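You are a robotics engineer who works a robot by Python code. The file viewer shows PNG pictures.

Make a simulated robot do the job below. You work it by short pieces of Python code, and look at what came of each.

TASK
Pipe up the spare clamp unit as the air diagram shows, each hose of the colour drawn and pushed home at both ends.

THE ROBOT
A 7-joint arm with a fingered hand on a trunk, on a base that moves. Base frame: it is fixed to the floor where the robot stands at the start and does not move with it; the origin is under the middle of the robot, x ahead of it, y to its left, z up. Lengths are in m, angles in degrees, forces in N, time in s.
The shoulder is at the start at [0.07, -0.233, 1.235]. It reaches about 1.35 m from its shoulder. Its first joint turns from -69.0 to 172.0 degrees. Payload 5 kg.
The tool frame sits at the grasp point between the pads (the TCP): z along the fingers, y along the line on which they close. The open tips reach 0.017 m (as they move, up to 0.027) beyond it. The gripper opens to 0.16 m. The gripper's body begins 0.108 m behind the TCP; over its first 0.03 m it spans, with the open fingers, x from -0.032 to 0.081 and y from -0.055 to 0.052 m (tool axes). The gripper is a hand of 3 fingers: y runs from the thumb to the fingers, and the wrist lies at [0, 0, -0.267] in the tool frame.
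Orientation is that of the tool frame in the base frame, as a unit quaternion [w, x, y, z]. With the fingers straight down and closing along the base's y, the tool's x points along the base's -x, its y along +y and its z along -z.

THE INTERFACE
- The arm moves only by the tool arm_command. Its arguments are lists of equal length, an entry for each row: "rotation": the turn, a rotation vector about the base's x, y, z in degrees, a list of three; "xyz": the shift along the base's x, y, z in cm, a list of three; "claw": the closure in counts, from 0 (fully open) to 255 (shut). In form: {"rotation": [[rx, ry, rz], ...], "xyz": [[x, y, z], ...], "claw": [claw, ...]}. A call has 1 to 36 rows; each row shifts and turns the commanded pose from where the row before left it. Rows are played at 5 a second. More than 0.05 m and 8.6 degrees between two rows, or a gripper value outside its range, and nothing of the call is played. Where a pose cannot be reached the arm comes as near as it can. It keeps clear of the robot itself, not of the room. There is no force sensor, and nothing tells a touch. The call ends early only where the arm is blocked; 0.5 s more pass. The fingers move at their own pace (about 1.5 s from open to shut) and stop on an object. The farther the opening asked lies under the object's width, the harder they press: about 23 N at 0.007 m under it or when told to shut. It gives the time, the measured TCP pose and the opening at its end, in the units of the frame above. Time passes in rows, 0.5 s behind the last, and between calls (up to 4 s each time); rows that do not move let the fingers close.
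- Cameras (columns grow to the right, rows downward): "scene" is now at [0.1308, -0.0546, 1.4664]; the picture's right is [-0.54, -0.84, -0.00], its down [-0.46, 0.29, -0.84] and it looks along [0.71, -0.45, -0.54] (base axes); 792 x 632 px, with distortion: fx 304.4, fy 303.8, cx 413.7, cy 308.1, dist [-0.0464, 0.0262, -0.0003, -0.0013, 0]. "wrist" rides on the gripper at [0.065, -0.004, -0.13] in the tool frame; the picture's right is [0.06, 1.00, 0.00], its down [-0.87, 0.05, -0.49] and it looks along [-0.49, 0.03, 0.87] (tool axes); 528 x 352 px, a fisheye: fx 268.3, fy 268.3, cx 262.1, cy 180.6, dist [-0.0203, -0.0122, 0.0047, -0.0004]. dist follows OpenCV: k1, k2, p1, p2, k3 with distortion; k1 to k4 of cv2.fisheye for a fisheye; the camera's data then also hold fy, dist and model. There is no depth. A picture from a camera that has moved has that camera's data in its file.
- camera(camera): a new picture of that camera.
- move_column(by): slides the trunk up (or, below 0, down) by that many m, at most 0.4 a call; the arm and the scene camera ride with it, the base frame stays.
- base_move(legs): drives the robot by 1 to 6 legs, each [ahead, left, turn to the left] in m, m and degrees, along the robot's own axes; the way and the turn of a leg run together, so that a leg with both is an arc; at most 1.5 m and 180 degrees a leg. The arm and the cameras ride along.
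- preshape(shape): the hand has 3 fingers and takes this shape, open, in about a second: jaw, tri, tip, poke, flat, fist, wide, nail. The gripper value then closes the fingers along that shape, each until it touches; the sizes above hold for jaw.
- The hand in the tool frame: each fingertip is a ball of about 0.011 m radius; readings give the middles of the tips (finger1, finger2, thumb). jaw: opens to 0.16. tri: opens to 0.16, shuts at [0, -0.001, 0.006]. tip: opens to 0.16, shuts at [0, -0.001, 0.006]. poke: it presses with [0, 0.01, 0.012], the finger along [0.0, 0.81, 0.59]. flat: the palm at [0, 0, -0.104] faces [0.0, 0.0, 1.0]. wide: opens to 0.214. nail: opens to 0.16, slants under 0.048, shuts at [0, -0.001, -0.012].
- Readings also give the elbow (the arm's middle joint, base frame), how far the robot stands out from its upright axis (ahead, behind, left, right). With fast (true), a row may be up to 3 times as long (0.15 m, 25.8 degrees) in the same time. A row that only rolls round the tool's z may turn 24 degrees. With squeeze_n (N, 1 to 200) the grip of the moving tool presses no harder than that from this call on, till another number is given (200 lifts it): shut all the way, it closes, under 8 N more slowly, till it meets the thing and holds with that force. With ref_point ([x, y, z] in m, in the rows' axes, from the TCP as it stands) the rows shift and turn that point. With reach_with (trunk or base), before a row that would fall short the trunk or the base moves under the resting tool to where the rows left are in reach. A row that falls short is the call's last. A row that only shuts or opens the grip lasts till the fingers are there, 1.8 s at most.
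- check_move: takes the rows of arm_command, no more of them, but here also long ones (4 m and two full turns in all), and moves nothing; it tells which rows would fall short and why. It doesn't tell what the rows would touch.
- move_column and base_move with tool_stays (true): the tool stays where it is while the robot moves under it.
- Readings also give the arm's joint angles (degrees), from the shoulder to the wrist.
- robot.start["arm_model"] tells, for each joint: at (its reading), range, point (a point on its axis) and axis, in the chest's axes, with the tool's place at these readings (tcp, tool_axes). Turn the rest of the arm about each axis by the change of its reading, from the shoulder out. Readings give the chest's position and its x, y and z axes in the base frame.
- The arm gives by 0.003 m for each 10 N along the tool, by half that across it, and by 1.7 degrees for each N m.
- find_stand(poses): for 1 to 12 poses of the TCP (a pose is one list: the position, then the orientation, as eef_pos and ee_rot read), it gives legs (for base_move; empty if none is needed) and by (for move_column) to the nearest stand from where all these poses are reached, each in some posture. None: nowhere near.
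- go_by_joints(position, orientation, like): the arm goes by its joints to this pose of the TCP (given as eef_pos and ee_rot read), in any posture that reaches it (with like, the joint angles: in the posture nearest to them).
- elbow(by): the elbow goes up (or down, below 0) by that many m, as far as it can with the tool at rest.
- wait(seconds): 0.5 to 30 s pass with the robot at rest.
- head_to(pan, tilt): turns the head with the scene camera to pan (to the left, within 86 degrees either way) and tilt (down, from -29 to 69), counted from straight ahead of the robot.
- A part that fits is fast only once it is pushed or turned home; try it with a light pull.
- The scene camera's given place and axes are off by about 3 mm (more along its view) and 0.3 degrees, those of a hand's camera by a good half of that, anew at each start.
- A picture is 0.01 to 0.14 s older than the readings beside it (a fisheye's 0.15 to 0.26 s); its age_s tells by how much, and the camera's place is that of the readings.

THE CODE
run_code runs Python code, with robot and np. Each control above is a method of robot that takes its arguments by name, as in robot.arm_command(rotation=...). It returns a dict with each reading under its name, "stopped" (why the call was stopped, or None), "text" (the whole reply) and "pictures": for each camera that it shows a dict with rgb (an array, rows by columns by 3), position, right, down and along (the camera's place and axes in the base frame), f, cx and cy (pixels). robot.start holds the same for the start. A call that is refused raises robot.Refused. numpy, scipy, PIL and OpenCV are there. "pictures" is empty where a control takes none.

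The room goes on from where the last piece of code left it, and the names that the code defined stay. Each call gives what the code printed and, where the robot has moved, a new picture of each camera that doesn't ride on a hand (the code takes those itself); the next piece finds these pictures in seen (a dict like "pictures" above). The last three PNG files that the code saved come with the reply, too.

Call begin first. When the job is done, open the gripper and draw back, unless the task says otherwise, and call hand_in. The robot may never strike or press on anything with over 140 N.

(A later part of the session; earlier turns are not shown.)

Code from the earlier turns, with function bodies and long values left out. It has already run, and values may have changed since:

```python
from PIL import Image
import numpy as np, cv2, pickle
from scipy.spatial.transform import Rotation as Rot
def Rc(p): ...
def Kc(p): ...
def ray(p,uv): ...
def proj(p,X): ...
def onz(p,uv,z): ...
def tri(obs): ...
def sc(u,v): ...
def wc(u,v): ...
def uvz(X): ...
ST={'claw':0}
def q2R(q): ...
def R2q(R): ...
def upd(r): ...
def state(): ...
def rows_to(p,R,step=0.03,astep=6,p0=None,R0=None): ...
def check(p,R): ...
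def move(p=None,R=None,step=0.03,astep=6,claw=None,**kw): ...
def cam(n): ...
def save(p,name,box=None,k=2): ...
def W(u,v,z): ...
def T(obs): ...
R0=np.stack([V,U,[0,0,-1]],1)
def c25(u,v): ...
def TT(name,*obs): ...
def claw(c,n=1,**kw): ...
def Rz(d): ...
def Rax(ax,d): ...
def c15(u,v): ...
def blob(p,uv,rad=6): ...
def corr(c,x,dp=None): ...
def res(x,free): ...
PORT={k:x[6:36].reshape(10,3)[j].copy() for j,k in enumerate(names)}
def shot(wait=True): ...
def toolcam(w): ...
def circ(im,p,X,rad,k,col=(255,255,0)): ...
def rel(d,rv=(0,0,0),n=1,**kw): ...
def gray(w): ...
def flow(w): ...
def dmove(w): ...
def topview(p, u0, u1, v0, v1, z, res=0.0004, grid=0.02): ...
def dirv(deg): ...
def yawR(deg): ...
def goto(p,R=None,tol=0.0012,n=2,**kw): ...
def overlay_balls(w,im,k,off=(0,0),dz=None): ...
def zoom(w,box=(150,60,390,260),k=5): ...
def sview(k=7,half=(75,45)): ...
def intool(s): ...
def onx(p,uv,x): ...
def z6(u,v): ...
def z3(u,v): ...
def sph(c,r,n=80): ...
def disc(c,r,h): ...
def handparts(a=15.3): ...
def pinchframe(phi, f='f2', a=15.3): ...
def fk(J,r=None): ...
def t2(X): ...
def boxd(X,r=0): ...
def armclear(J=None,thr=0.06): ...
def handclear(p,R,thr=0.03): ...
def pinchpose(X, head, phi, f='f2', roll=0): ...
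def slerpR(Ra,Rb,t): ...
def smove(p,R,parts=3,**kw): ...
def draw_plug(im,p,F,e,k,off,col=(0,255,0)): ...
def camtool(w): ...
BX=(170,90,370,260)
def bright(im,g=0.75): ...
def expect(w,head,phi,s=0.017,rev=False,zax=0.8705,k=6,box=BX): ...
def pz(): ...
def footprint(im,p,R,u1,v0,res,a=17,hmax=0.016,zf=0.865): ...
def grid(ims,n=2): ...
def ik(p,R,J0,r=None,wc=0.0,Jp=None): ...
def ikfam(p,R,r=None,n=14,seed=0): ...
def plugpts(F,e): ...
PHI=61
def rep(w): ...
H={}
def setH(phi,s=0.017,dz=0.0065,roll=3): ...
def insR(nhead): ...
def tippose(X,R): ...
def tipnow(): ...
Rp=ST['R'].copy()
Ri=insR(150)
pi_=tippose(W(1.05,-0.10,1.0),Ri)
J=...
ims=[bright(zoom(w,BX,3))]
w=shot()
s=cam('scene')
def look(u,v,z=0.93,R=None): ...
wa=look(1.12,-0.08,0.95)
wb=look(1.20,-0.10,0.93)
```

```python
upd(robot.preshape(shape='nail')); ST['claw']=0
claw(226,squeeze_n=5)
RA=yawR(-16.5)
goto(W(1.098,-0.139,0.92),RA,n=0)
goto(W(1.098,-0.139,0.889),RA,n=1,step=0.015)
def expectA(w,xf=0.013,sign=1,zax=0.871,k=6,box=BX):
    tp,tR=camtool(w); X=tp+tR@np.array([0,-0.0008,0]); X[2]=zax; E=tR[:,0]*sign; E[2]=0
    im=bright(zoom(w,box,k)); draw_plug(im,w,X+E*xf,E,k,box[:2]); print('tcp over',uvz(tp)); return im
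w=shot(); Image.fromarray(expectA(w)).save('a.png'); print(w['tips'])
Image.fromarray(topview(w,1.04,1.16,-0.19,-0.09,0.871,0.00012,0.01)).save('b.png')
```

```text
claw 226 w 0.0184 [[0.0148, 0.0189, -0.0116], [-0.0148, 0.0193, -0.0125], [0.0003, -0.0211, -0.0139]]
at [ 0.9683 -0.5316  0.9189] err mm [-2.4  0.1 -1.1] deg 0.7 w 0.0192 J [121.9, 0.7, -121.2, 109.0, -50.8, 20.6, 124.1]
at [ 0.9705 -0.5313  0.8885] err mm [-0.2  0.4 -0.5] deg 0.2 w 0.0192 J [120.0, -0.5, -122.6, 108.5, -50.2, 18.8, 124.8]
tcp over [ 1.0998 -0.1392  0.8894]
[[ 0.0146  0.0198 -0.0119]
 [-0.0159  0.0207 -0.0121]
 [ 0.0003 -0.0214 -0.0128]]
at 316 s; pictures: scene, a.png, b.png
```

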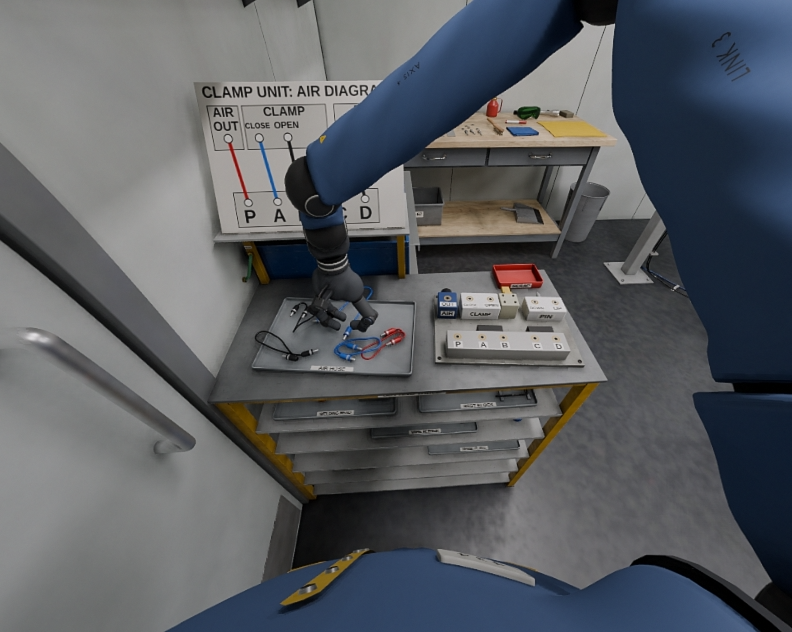

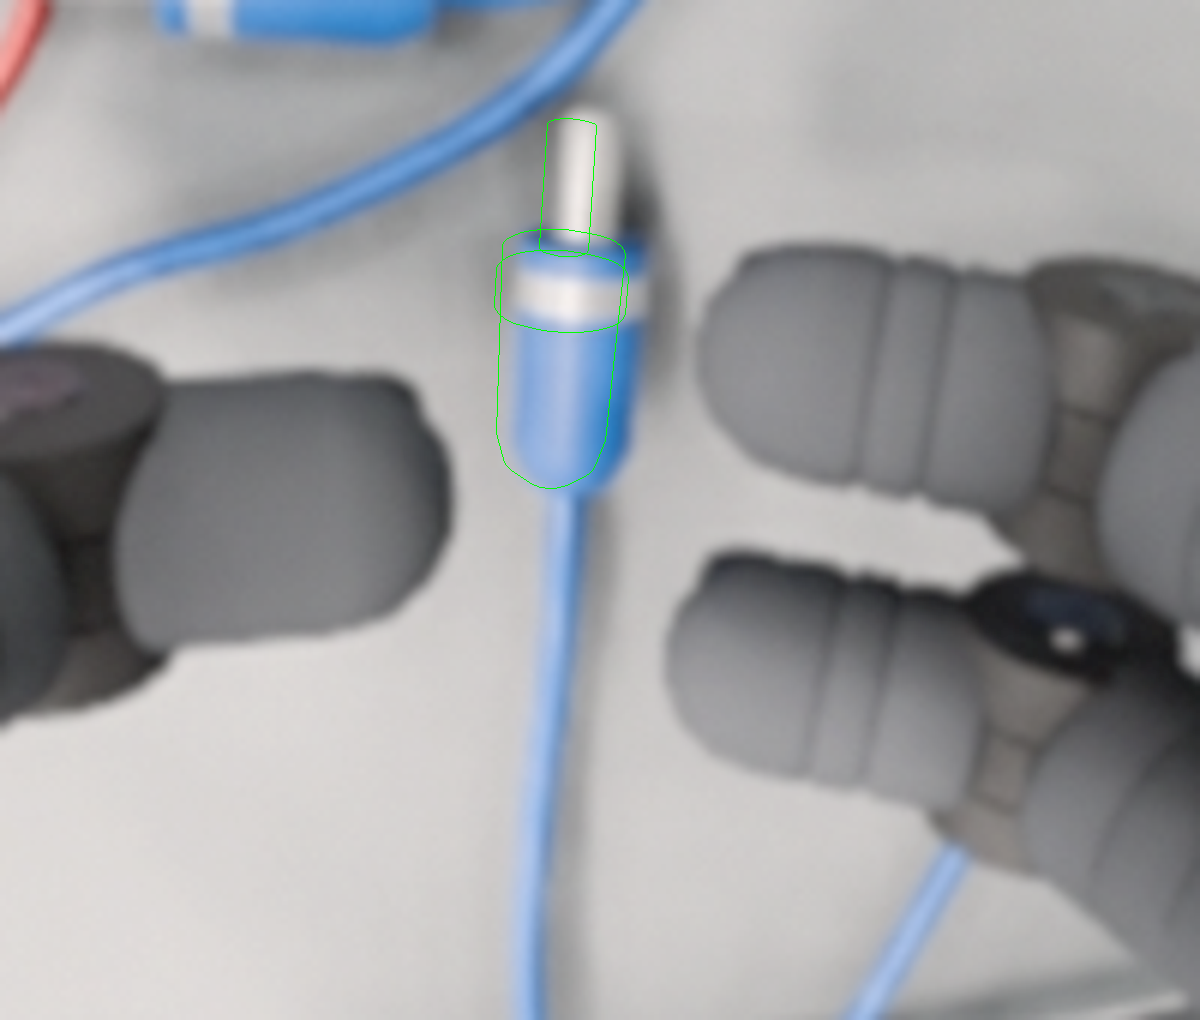

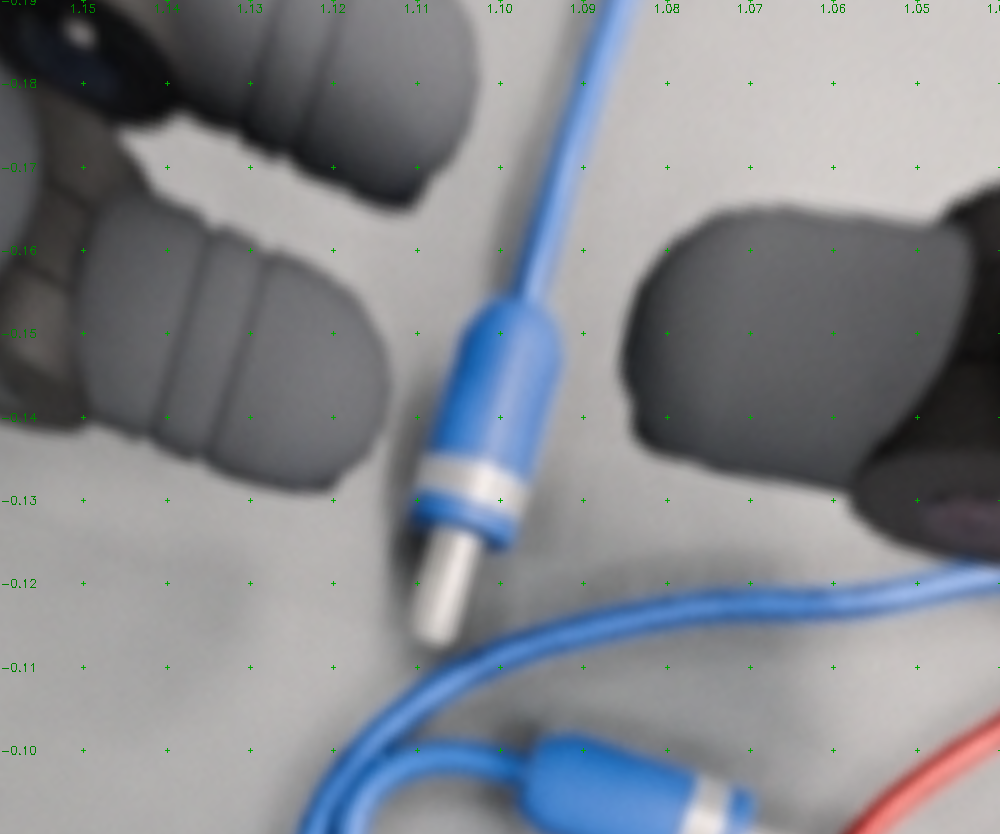

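```python
rel(RA[:,1]*0.002+RA[:,0]*0.0015+[0,0,-0.018],n=4)
def repA(w): 
    tp,tR=camtool(w); print(uvz(ST['p']),uvz(tp),w['tips'].ravel(),ST['w'])
w=shot(False); repA(w)
for i in range(4):
    rel([0,0,-0.002]); w=shot(False); repA(w)
ims=[bright(zoom(w,BX,3))]
claw(255,n=2,squeeze_n=5); w=shot(False); repA(w); ims.append(bright(zoom(w,BX,3)))
rel([0,0,0.024],n=3); w=shot(False); repA(w); ims.append(bright(zoom(w,BX,3)))
upd(robot.wait(seconds=3)); w=shot(False); repA(w); ims.append(bright(zoom(w,BX,3)))
grid(ims).save('a.png')
```

```text
[ 1.1004 -0.1396  0.8712] [ 1.102  -0.1389  0.8709] [ 0.0146  0.0198 -0.0119 -0.0159  0.0207 -0.0121  0.0003 -0.0214 -0.0128] 0.0192
[ 1.1009 -0.1392  0.8697] [ 1.1006 -0.1382  0.8686] [ 0.0146  0.0198 -0.0119 -0.0159  0.0207 -0.0121  0.0003 -0.0214 -0.0128] 0.0192
[ 1.1015 -0.1384  0.8667] [ 1.1009 -0.1388  0.8676] [ 0.0146  0.0198 -0.0119 -0.0159  0.0207 -0.0121  0.0003 -0.0214 -0.0128] 0.0192
[ 1.101  -0.1385  0.8658] [ 1.1011 -0.1401  0.8651] [ 0.0146  0.0198 -0.0119 -0.0159  0.0207 -0.0121  0.0003 -0.0214 -0.0128] 0.0192
[ 1.1006 -0.1385  0.8634] [ 1.1023 -0.1379  0.8627] [ 0.0146  0.0198 -0.0119 -0.0159  0.0207 -0.0121  0.0003 -0.0214 -0.0128] 0.0192
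claw 255 w 0.0089 [[0.0153, 0.0138, -0.0122], [-0.0159, 0.0142, -0.0118], [0.0004, -0.0164, -0.0141]]
[ 1.1005 -0.1384  0.8634] [ 1.1023 -0.1379  0.8629] [ 0.0153  0.0138 -0.0122 -0.0159  0.0142 -0.0118  0.0004 -0.0164 -0.0141] 0.0089
[ 1.1015 -0.1392  0.8885] [ 1.1011 -0.1393  0.8888] [ 0.0153  0.0138 -0.0122 -0.0159  0.0142 -0.0118  0.0004 -0.0164 -0.0141] 0.0081
[ 1.1015 -0.1393  0.8884] [ 1.1012 -0.1394  0.8888] [ 0.0153  0.0138 -0.0122 -0.0159  0.0142 -0.0118  0.0004 -0.0164 -0.0141] 0.0081
at 325 s; pictures: scene, a.png
```

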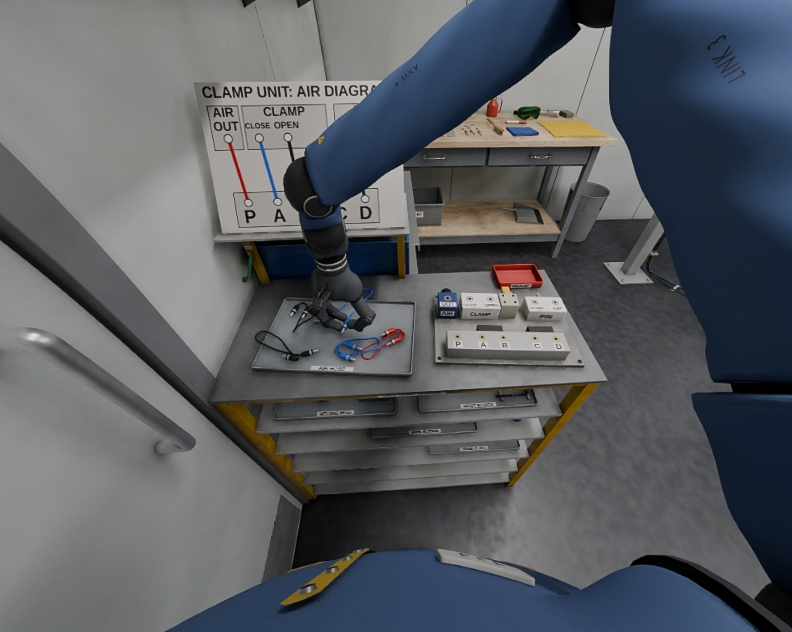

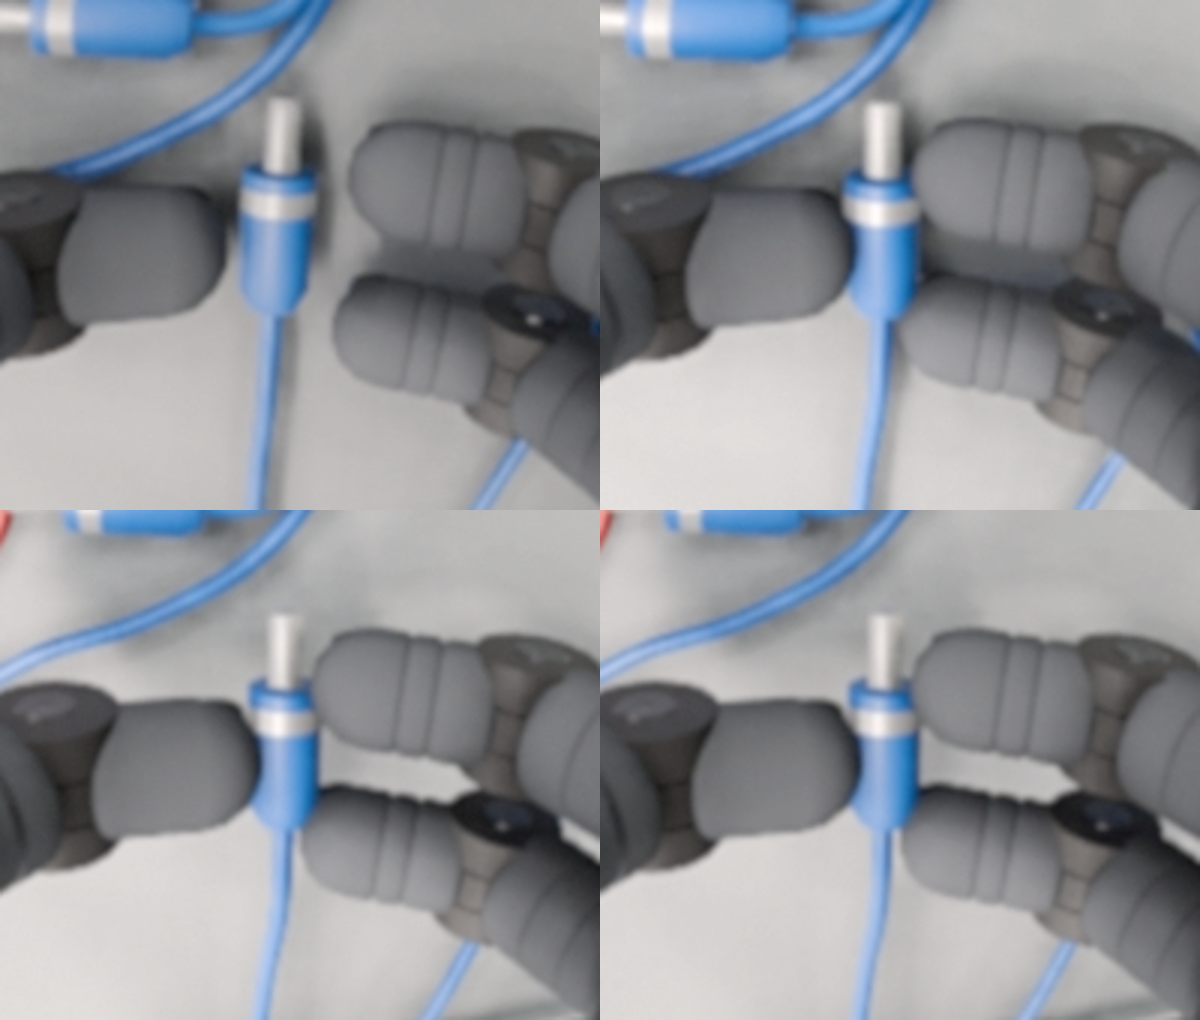

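```python
claw(255,n=3,squeeze_n=10); w=shot(False); repA(w); ims=[bright(zoom(w,BX,3))]
move(W(1.11,-0.11,0.93),RA,step=0.012); w=shot(False); repA(w); ims.append(bright(zoom(w,BX,3)))
RB=yawR(4.4)
move(W(1.14,-0.03,0.93),RB,step=0.012); w=shot(False); repA(w); ims.append(bright(zoom(w,BX,3)))
grid(ims,3).save('a.png'); save(w,'b.png',k=2)
```

```text
claw 255 w 0.0062 [[0.0154, 0.0121, -0.0127], [-0.0152, 0.0135, -0.0123], [0.0002, -0.015, -0.0132]]
[ 1.1015 -0.1393  0.8884] [ 1.1012 -0.1394  0.8888] [ 0.0154  0.0121 -0.0127 -0.0152  0.0135 -0.0123  0.0002 -0.015  -0.0132] 0.0062
at [ 0.9918 -0.5086  0.9304] err mm [-0.6  0.6  0.4] deg 0.5 w 0.0054 J [123.0, -0.7, -119.0, 111.0, -51.9, 21.1, 128.5]
[ 1.1092 -0.1097  0.9304] [ 1.1092 -0.1098  0.93  ] [ 0.0154  0.0121 -0.0127 -0.0152  0.0135 -0.0123  0.0002 -0.015  -0.0132] 0.0054
at [ 1.0492 -0.4444  0.9291] err mm [-0.5  1.3 -0.9] deg 0.3 w 0.0053 J [125.4, -4.9, -116.2, 116.7, -49.0, 19.2, 117.2]
[ 1.1391 -0.0289  0.9291] [ 1.1396 -0.0297  0.929 ] [ 0.0154  0.0121 -0.0127 -0.0152  0.0135 -0.0123  0.0002 -0.015  -0.0132] 0.0053
at 331 s; pictures: scene, a.png, b.png
```

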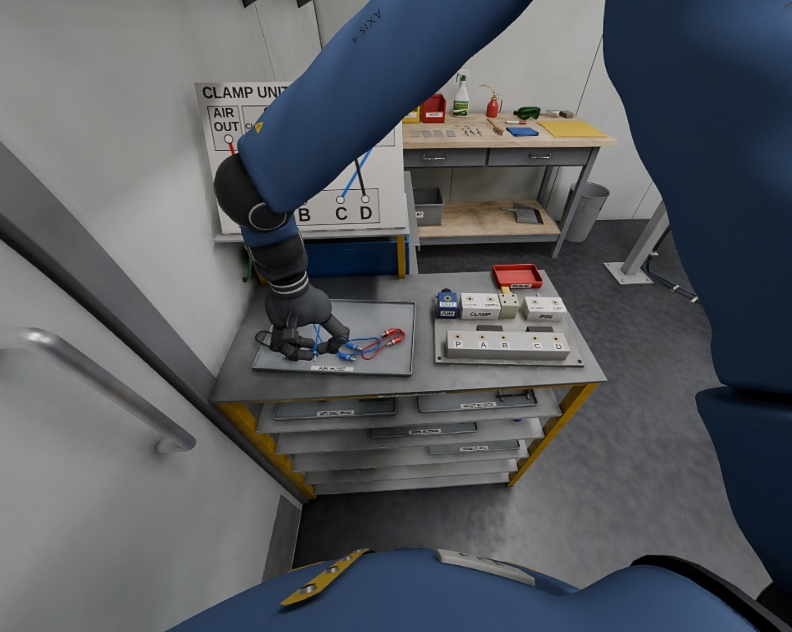

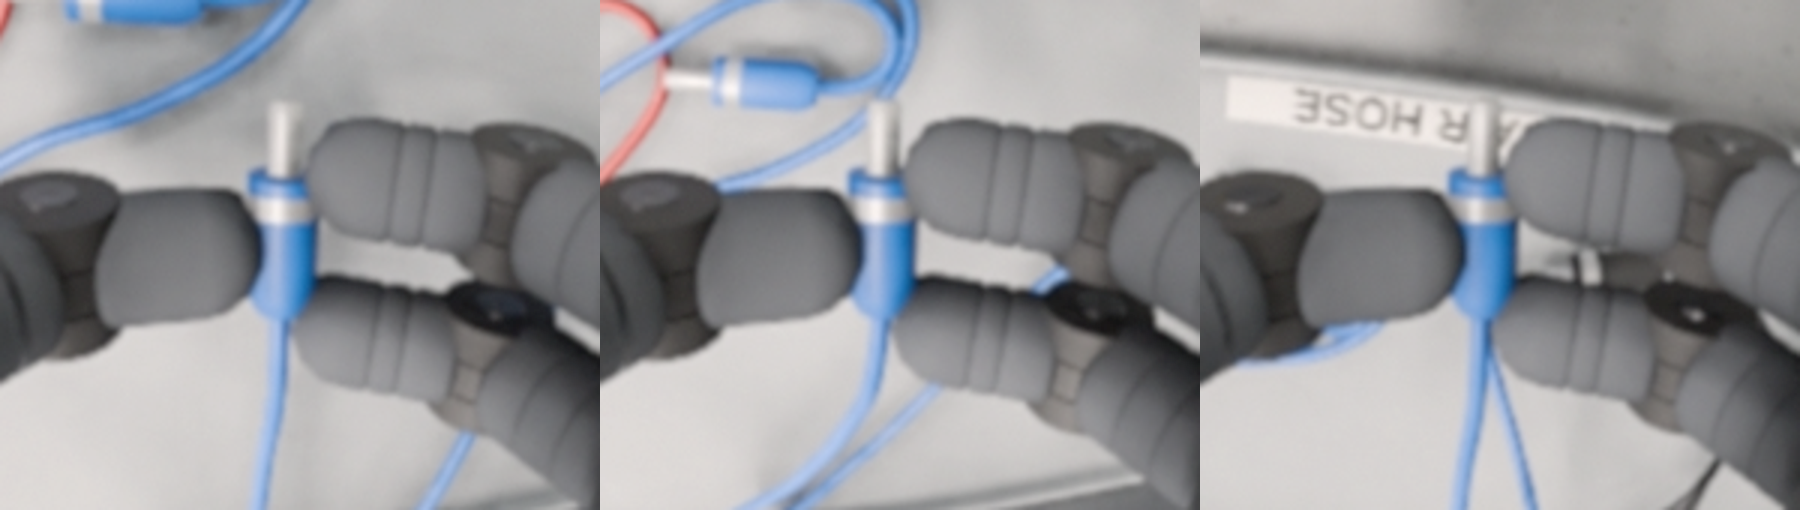

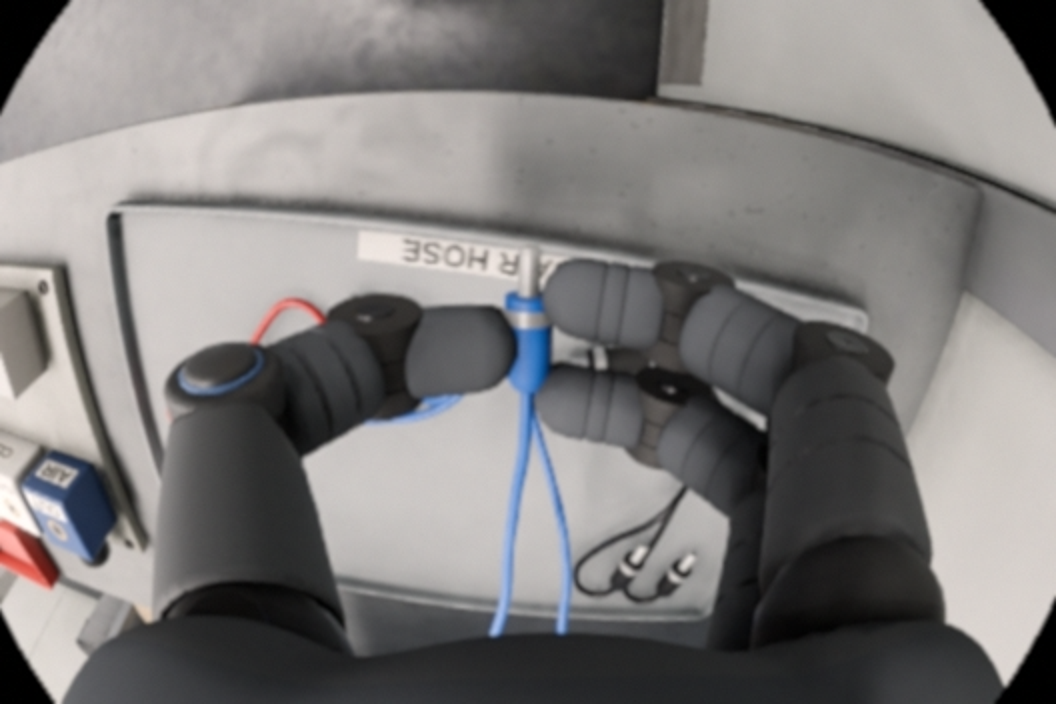

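```python
s=cam('scene'); save(bright(s['rgb']),'a.png',(230,270,430,400),6)
move(W(1.14,-0.03,0.98),yawR(30),step=0.012); w=shot(); save(w,'b.png',k=2)
s=cam('scene'); save(bright(s['rgb']),'c.png',(230,270,430,400),6)
```

```text
at [ 1.047  -0.4471  0.9808] err mm [-2.7 -1.4  0.8] deg 0.2 w 0.0053 J [130.8, -3.8, -115.4, 116.7, -47.2, 24.6, 91.9]
at 333 s; pictures: scene, a.png, b.png, c.png
```

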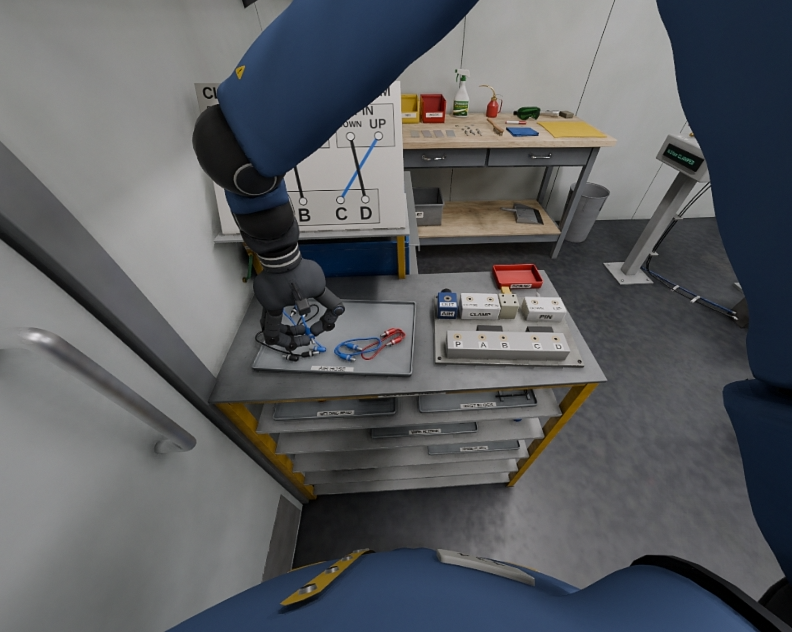

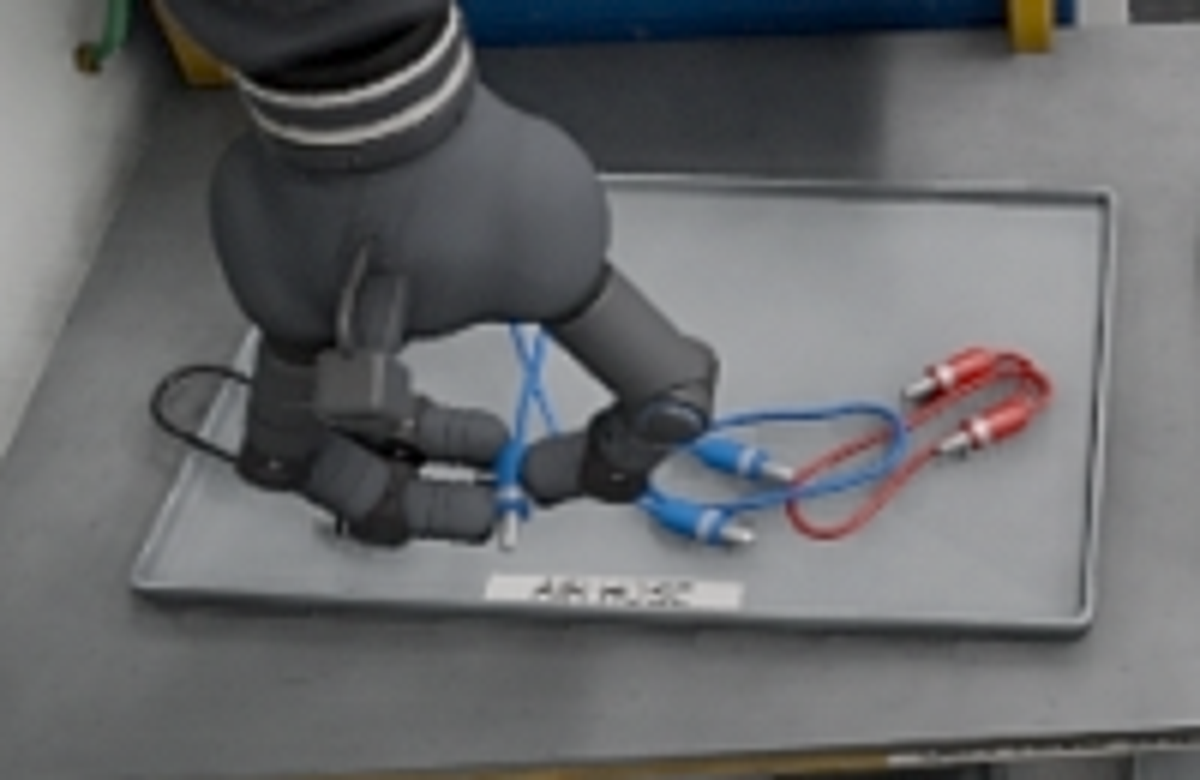

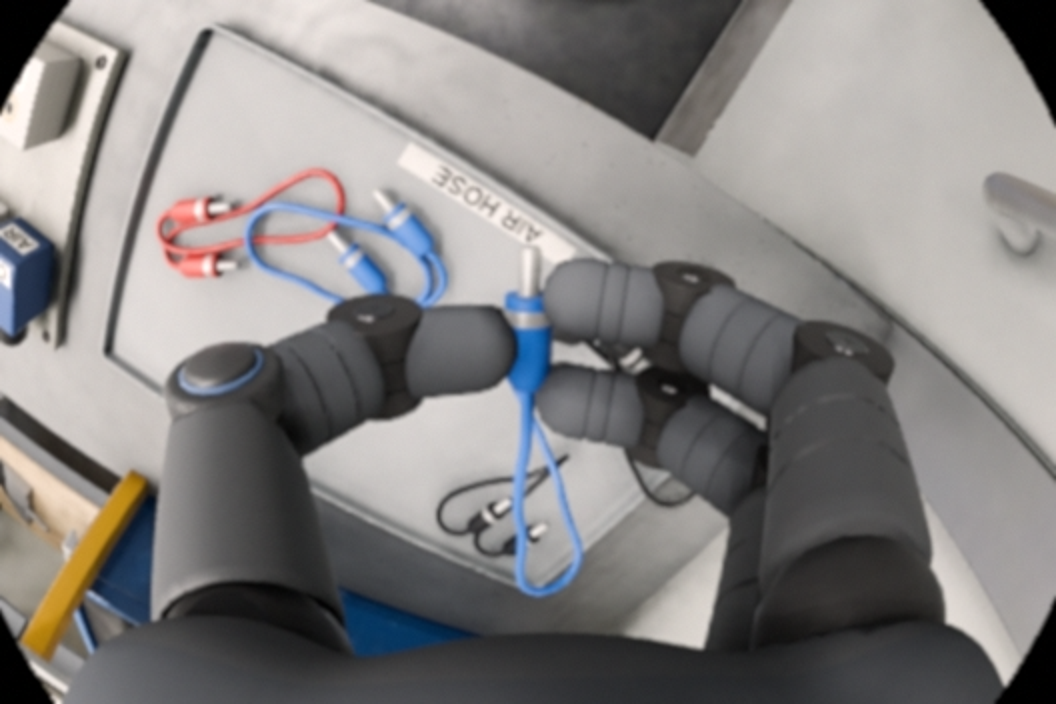

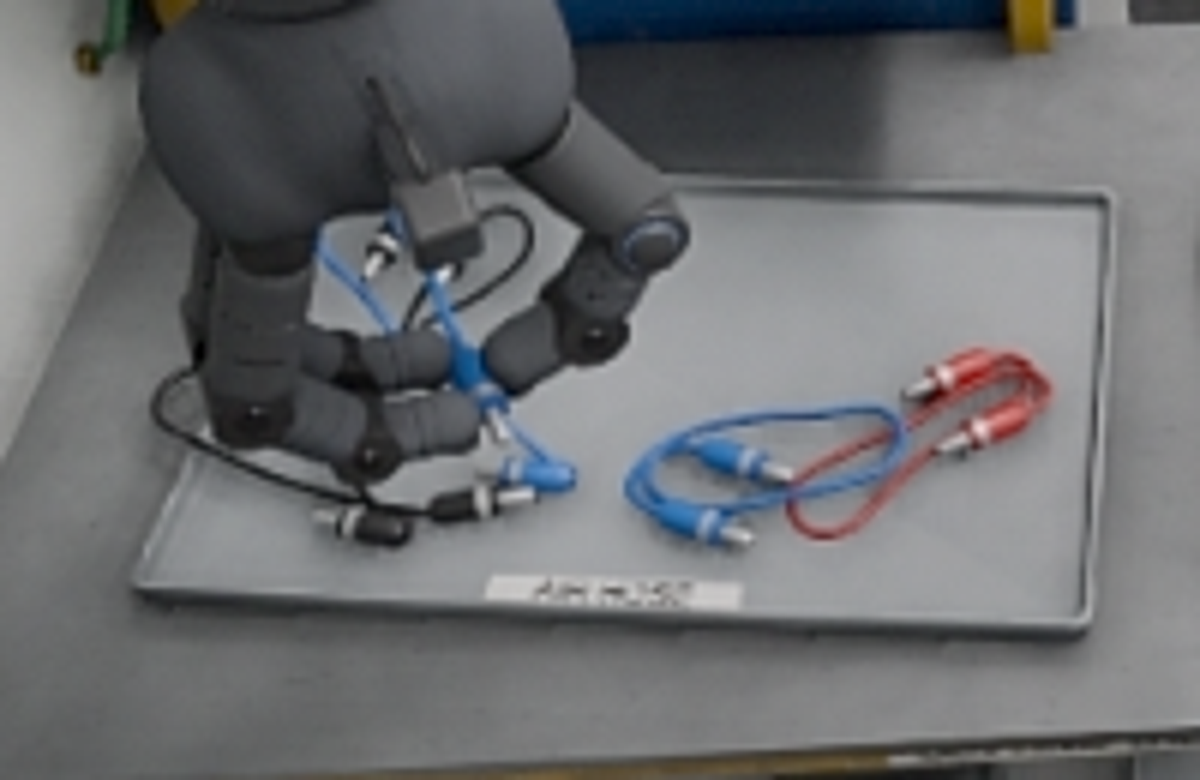

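```python
ims=[]
for z in (1.06,1.14,1.22):
    move(W(1.12,-0.08,z),yawR(60),step=0.012); state(); s=cam('scene'); ims.append(bright(zoom(s,(230,170,430,390),3)))
    print(ST['r']['fingertips'])
grid(ims,3).save('a.png'); w=shot(); save(w,'b.png',k=2)
```

```text
at [ 1.015  -0.4844  1.0579] err mm [ 2.3  0.5 -2.1] deg 0.3 w 0.0047 J [138.5, -1.2, -118.6, 112.7, -44.2, 34.2, 56.6]
[[0.0154, 0.0121, -0.0127], [-0.0146, 0.0129, -0.0105], [0.0002, -0.015, -0.0132]]
at [ 1.0128 -0.4837  1.1418] err mm [0.1 1.2 1.8] deg 0.2 w 0.0049 J [144.1, 0.7, -116.8, 110.2, -45.7, 42.2, 54.5]
[[0.0154, 0.0121, -0.0127], [-0.0157, 0.0131, -0.012], [0.0002, -0.015, -0.0132]]
at [ 1.013  -0.4864  1.2195] err mm [ 0.3 -1.5 -0.5] deg 0.2 w 0.0049 J [148.7, 1.9, -115.4, 106.3, -48.4, 49.5, 51.3]
[[0.0154, 0.0121, -0.0127], [-0.0157, 0.0131, -0.012], [0.0002, -0.015, -0.0132]]
at 343 s; pictures: scene, a.png, b.png
```

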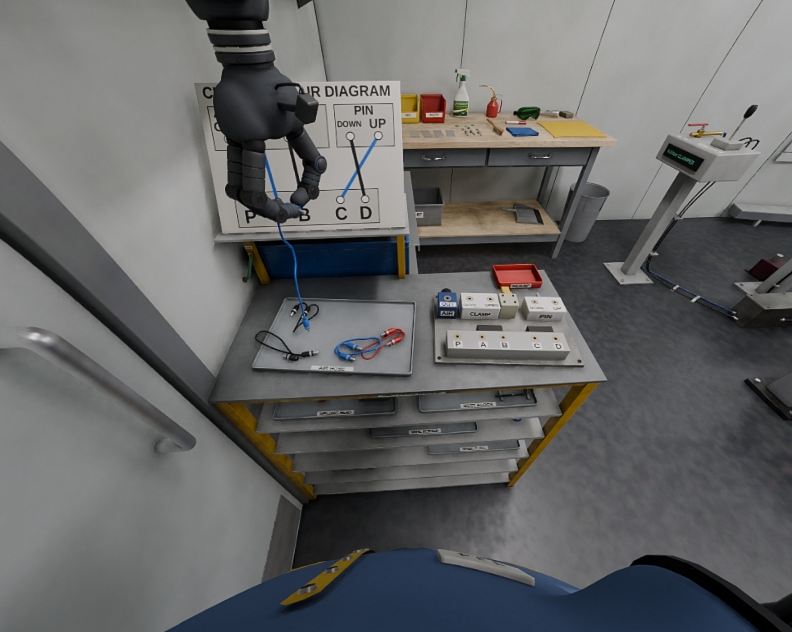

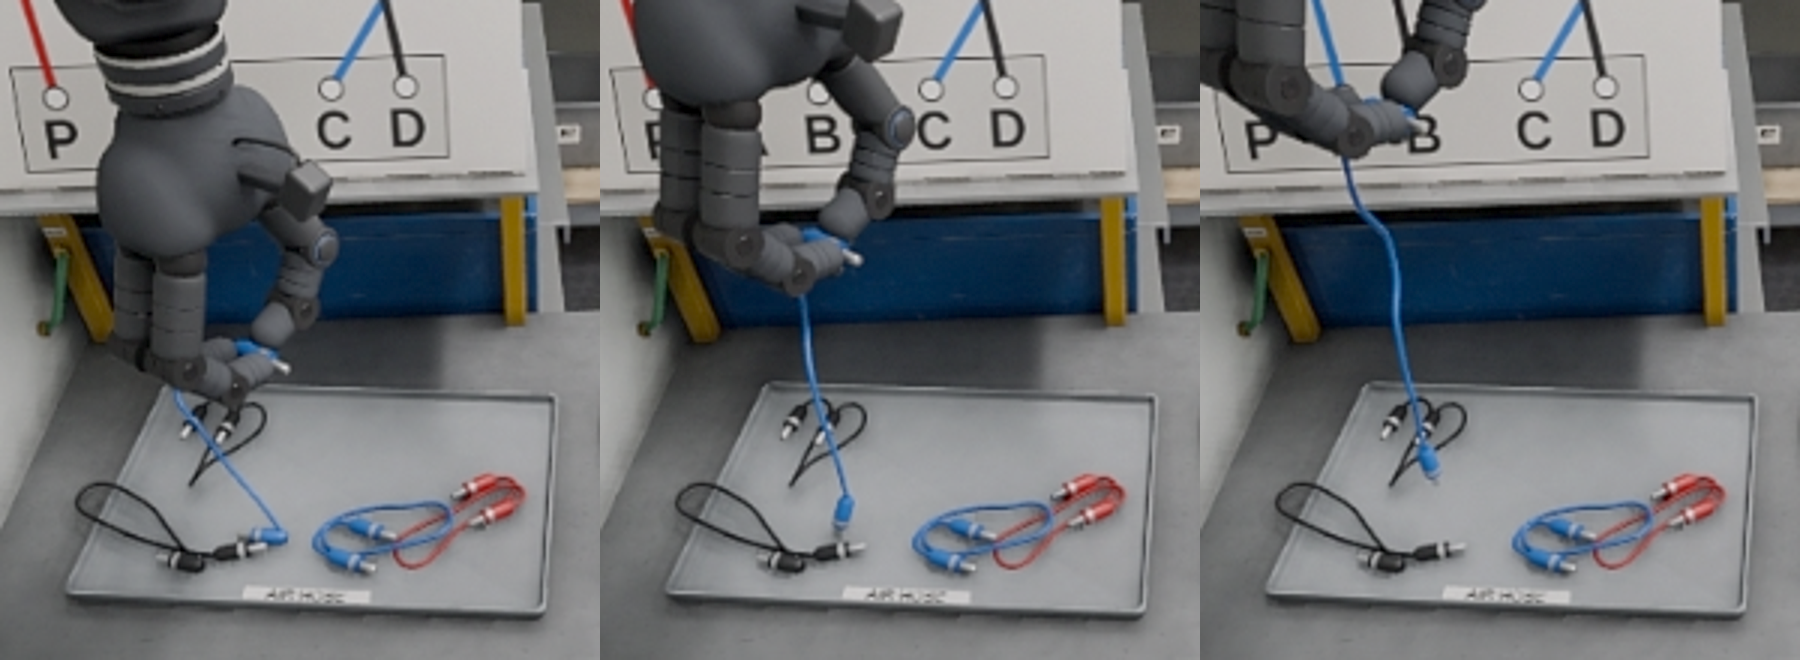

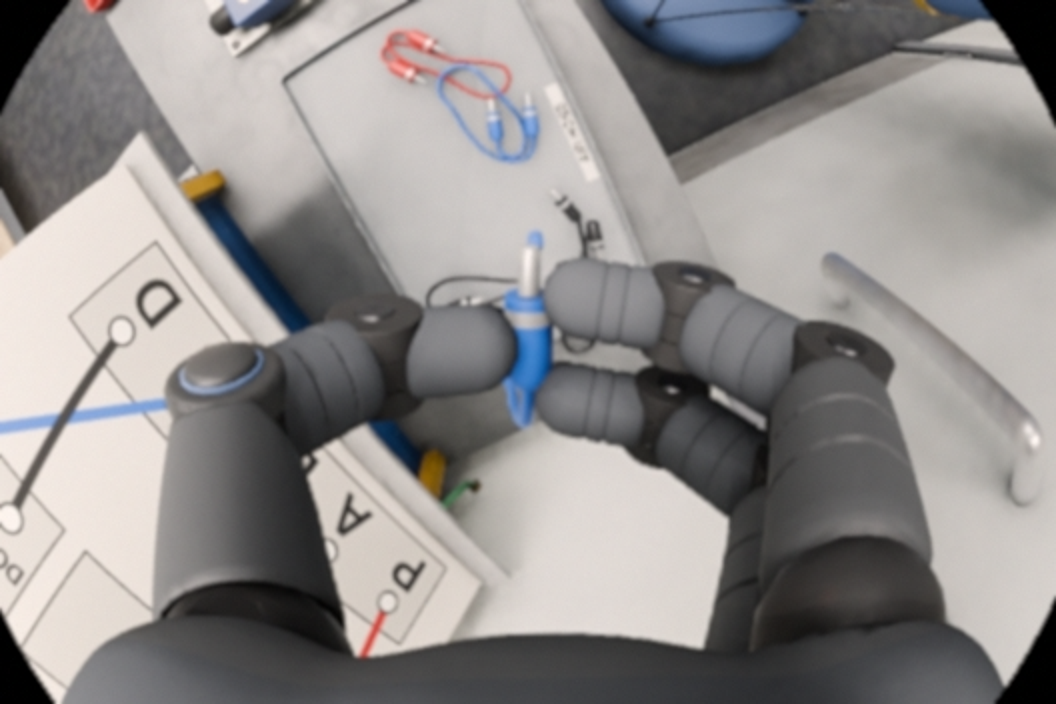

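```python
Rc_=yawR(60)
print(check(W(0.58,-0.213,1.25),Rc_))
move(W(1.0,-0.12,1.26),Rc_,step=0.015)
move(W(0.60,-0.20,1.25),Rc_,step=0.015); print(armclear())
robot.head_to(pan=-25,tilt=35)
ims=[];ims2=[]
for i in range(3):
    upd(robot.wait(seconds=1.3)); w=shot(False); ims.append(zoom(w,(200,70,340,190),4))
s=cam('scene'); save(bright(s['rgb']),'b.png',(300,180,520,400),5)
grid(ims,3).save('a.png')
```

```text
every row is in reach
fingertips at the last pose, as now bent (base frame): [[0.461, -0.392, 1.263], [0.481, -0.414, 1.263], [0.45, -0.42, 1.264]]
at [ 0.8859 -0.477   1.2588] err mm [-0.5  1.2 -1.2] deg 0.3 w 0.0049 J [151.7, 11.5, -120.7, 108.9, -53.6, 51.5, 39.2]
at [ 0.4865 -0.4073  1.2522] err mm [ 1.5 -1.3  2.2] deg 0.2 w 0.0047 J [155.3, 37.7, -139.7, 106.9, -76.2, 44.1, -6.4]
{}
at 358 s; pictures: scene, b.png, a.png
```

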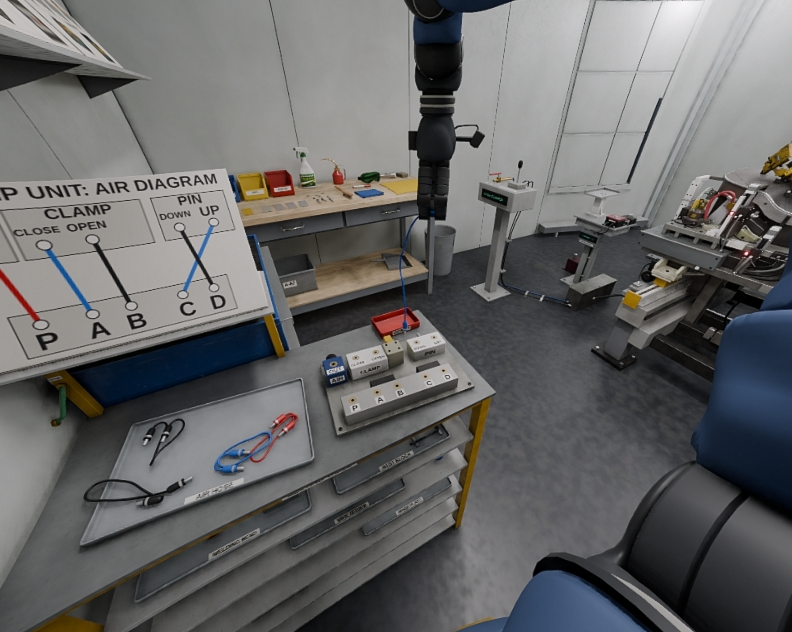

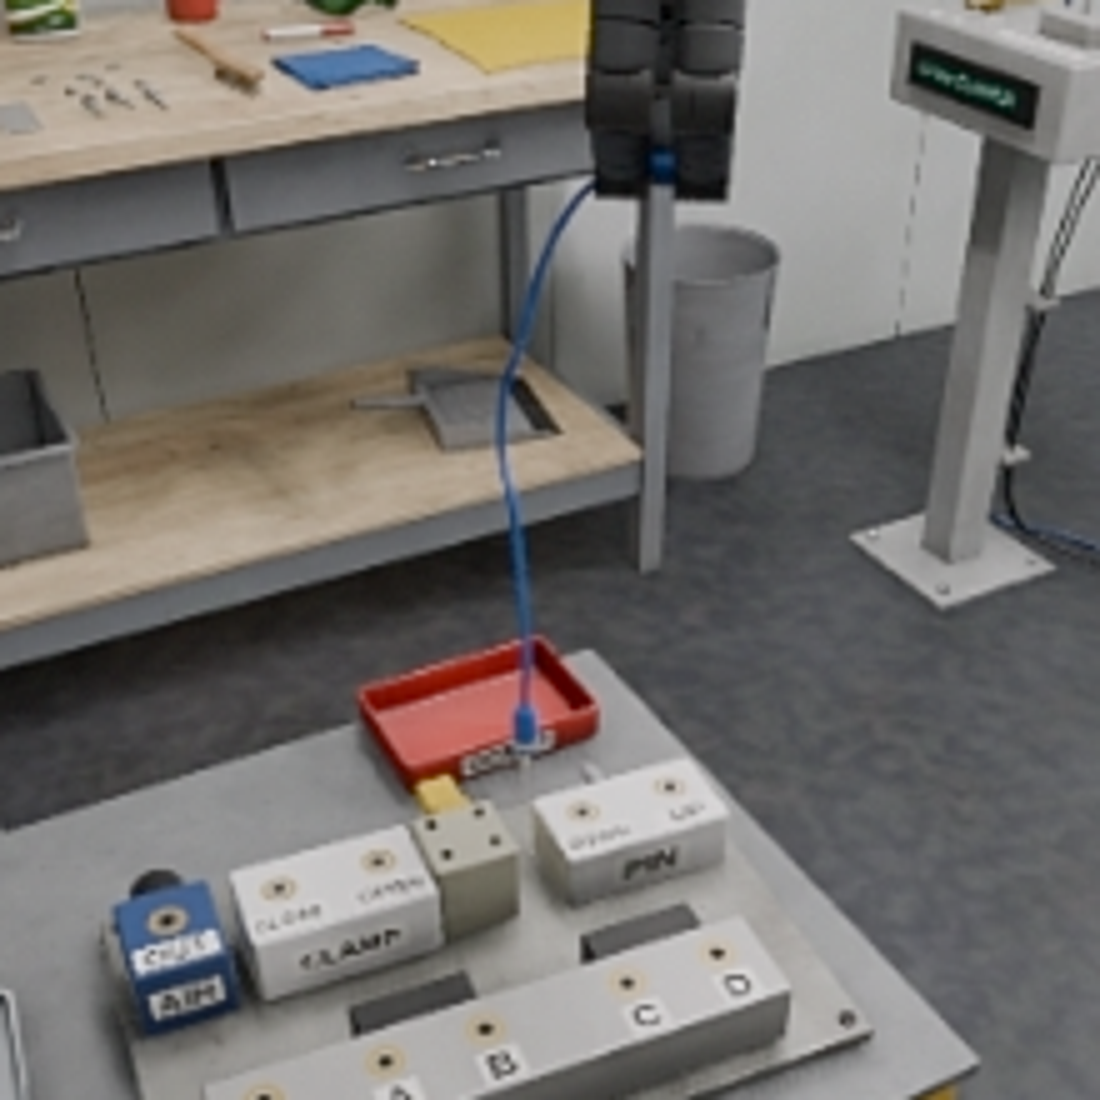

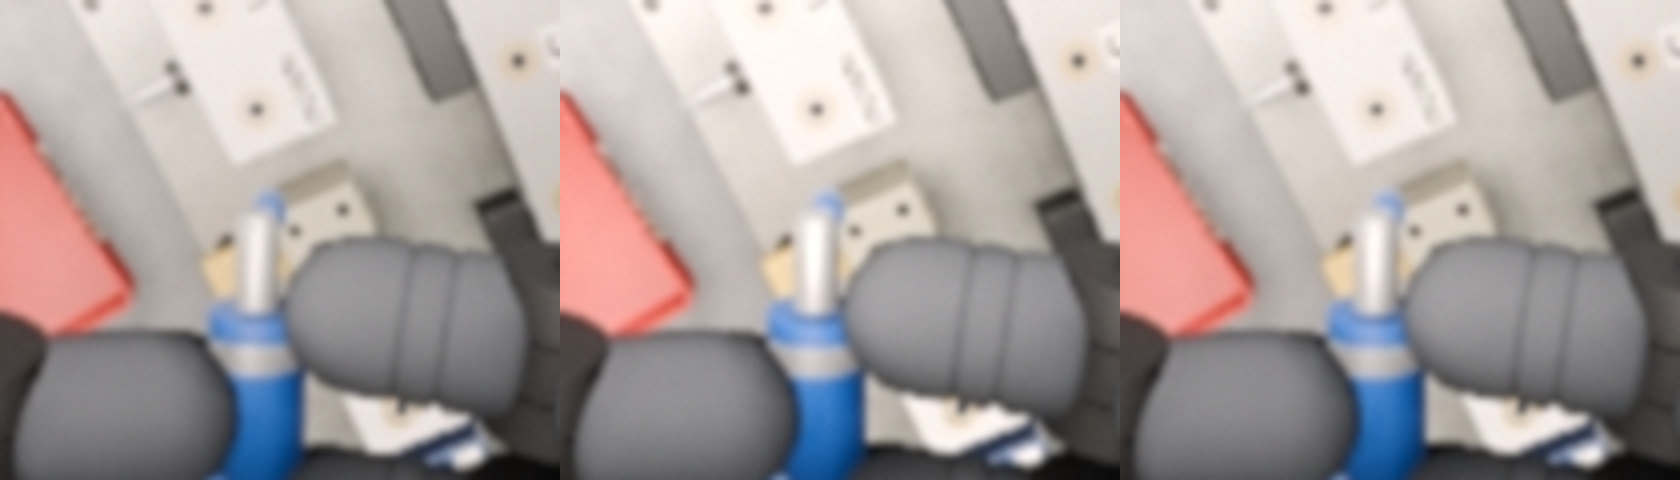

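```python
Rt=Rax(Rc_[:,1],-15)@Rc_; print((Rt[:,0])[2])
if Rt[2,0]>0: Rt=Rax(Rc_[:,1],15)@Rc_
move(W(0.535,-0.19,1.24),Rt,step=0.012); upd(robot.wait(seconds=3))
w=shot(False); s=cam('scene')
def ports_overlay(p,im,box,k):
    for kk,X in PORT.items():
        q=(proj(p,X)-box[:2]+.5)*k-.5; cv2.drawMarker(im,tuple(np.round(q).astype(int)),(0,255,0),cv2.MARKER_CROSS,9,1)
    return im
def both(w,s,X,hw=45,hs=40,k=8):
    cw=proj(w,X).astype(int); cs=proj(s,X).astype(int)
    bw=(max(cw[0]-hw,0),max(cw[1]-hw,0),max(cw[0]-hw,0)+2*hw,max(cw[1]-hw,0)+2*hw); bs=(cs[0]-hw,cs[1]-hw,cs[0]+hw,cs[1]+hw)
    a=ports_overlay(w,zoom(w,bw,k),bw,k); b=ports_overlay(s,bright(zoom(s,bs,k)),bs,k)
    Image.fromarray(np.hstack([a,b])).save('a.png'); print(bw,bs); return bw,bs
bw,bs=both(w,s,PORT['UP']+[0,0,0.02])
```

```text
-0.25881904510252074
at [ 0.4263 -0.372   1.2405] err mm [-1.8  0.9  0.5] deg 0.2 w 0.0043 J [157.2, 55.6, -136.5, 109.6, -76.0, 38.8, -10.1]
(np.int64(220), np.int64(19), np.int64(310), np.int64(109)) (np.int64(388), np.int64(286), np.int64(478), np.int64(376))
at 363 s; pictures: scene, a.png
```

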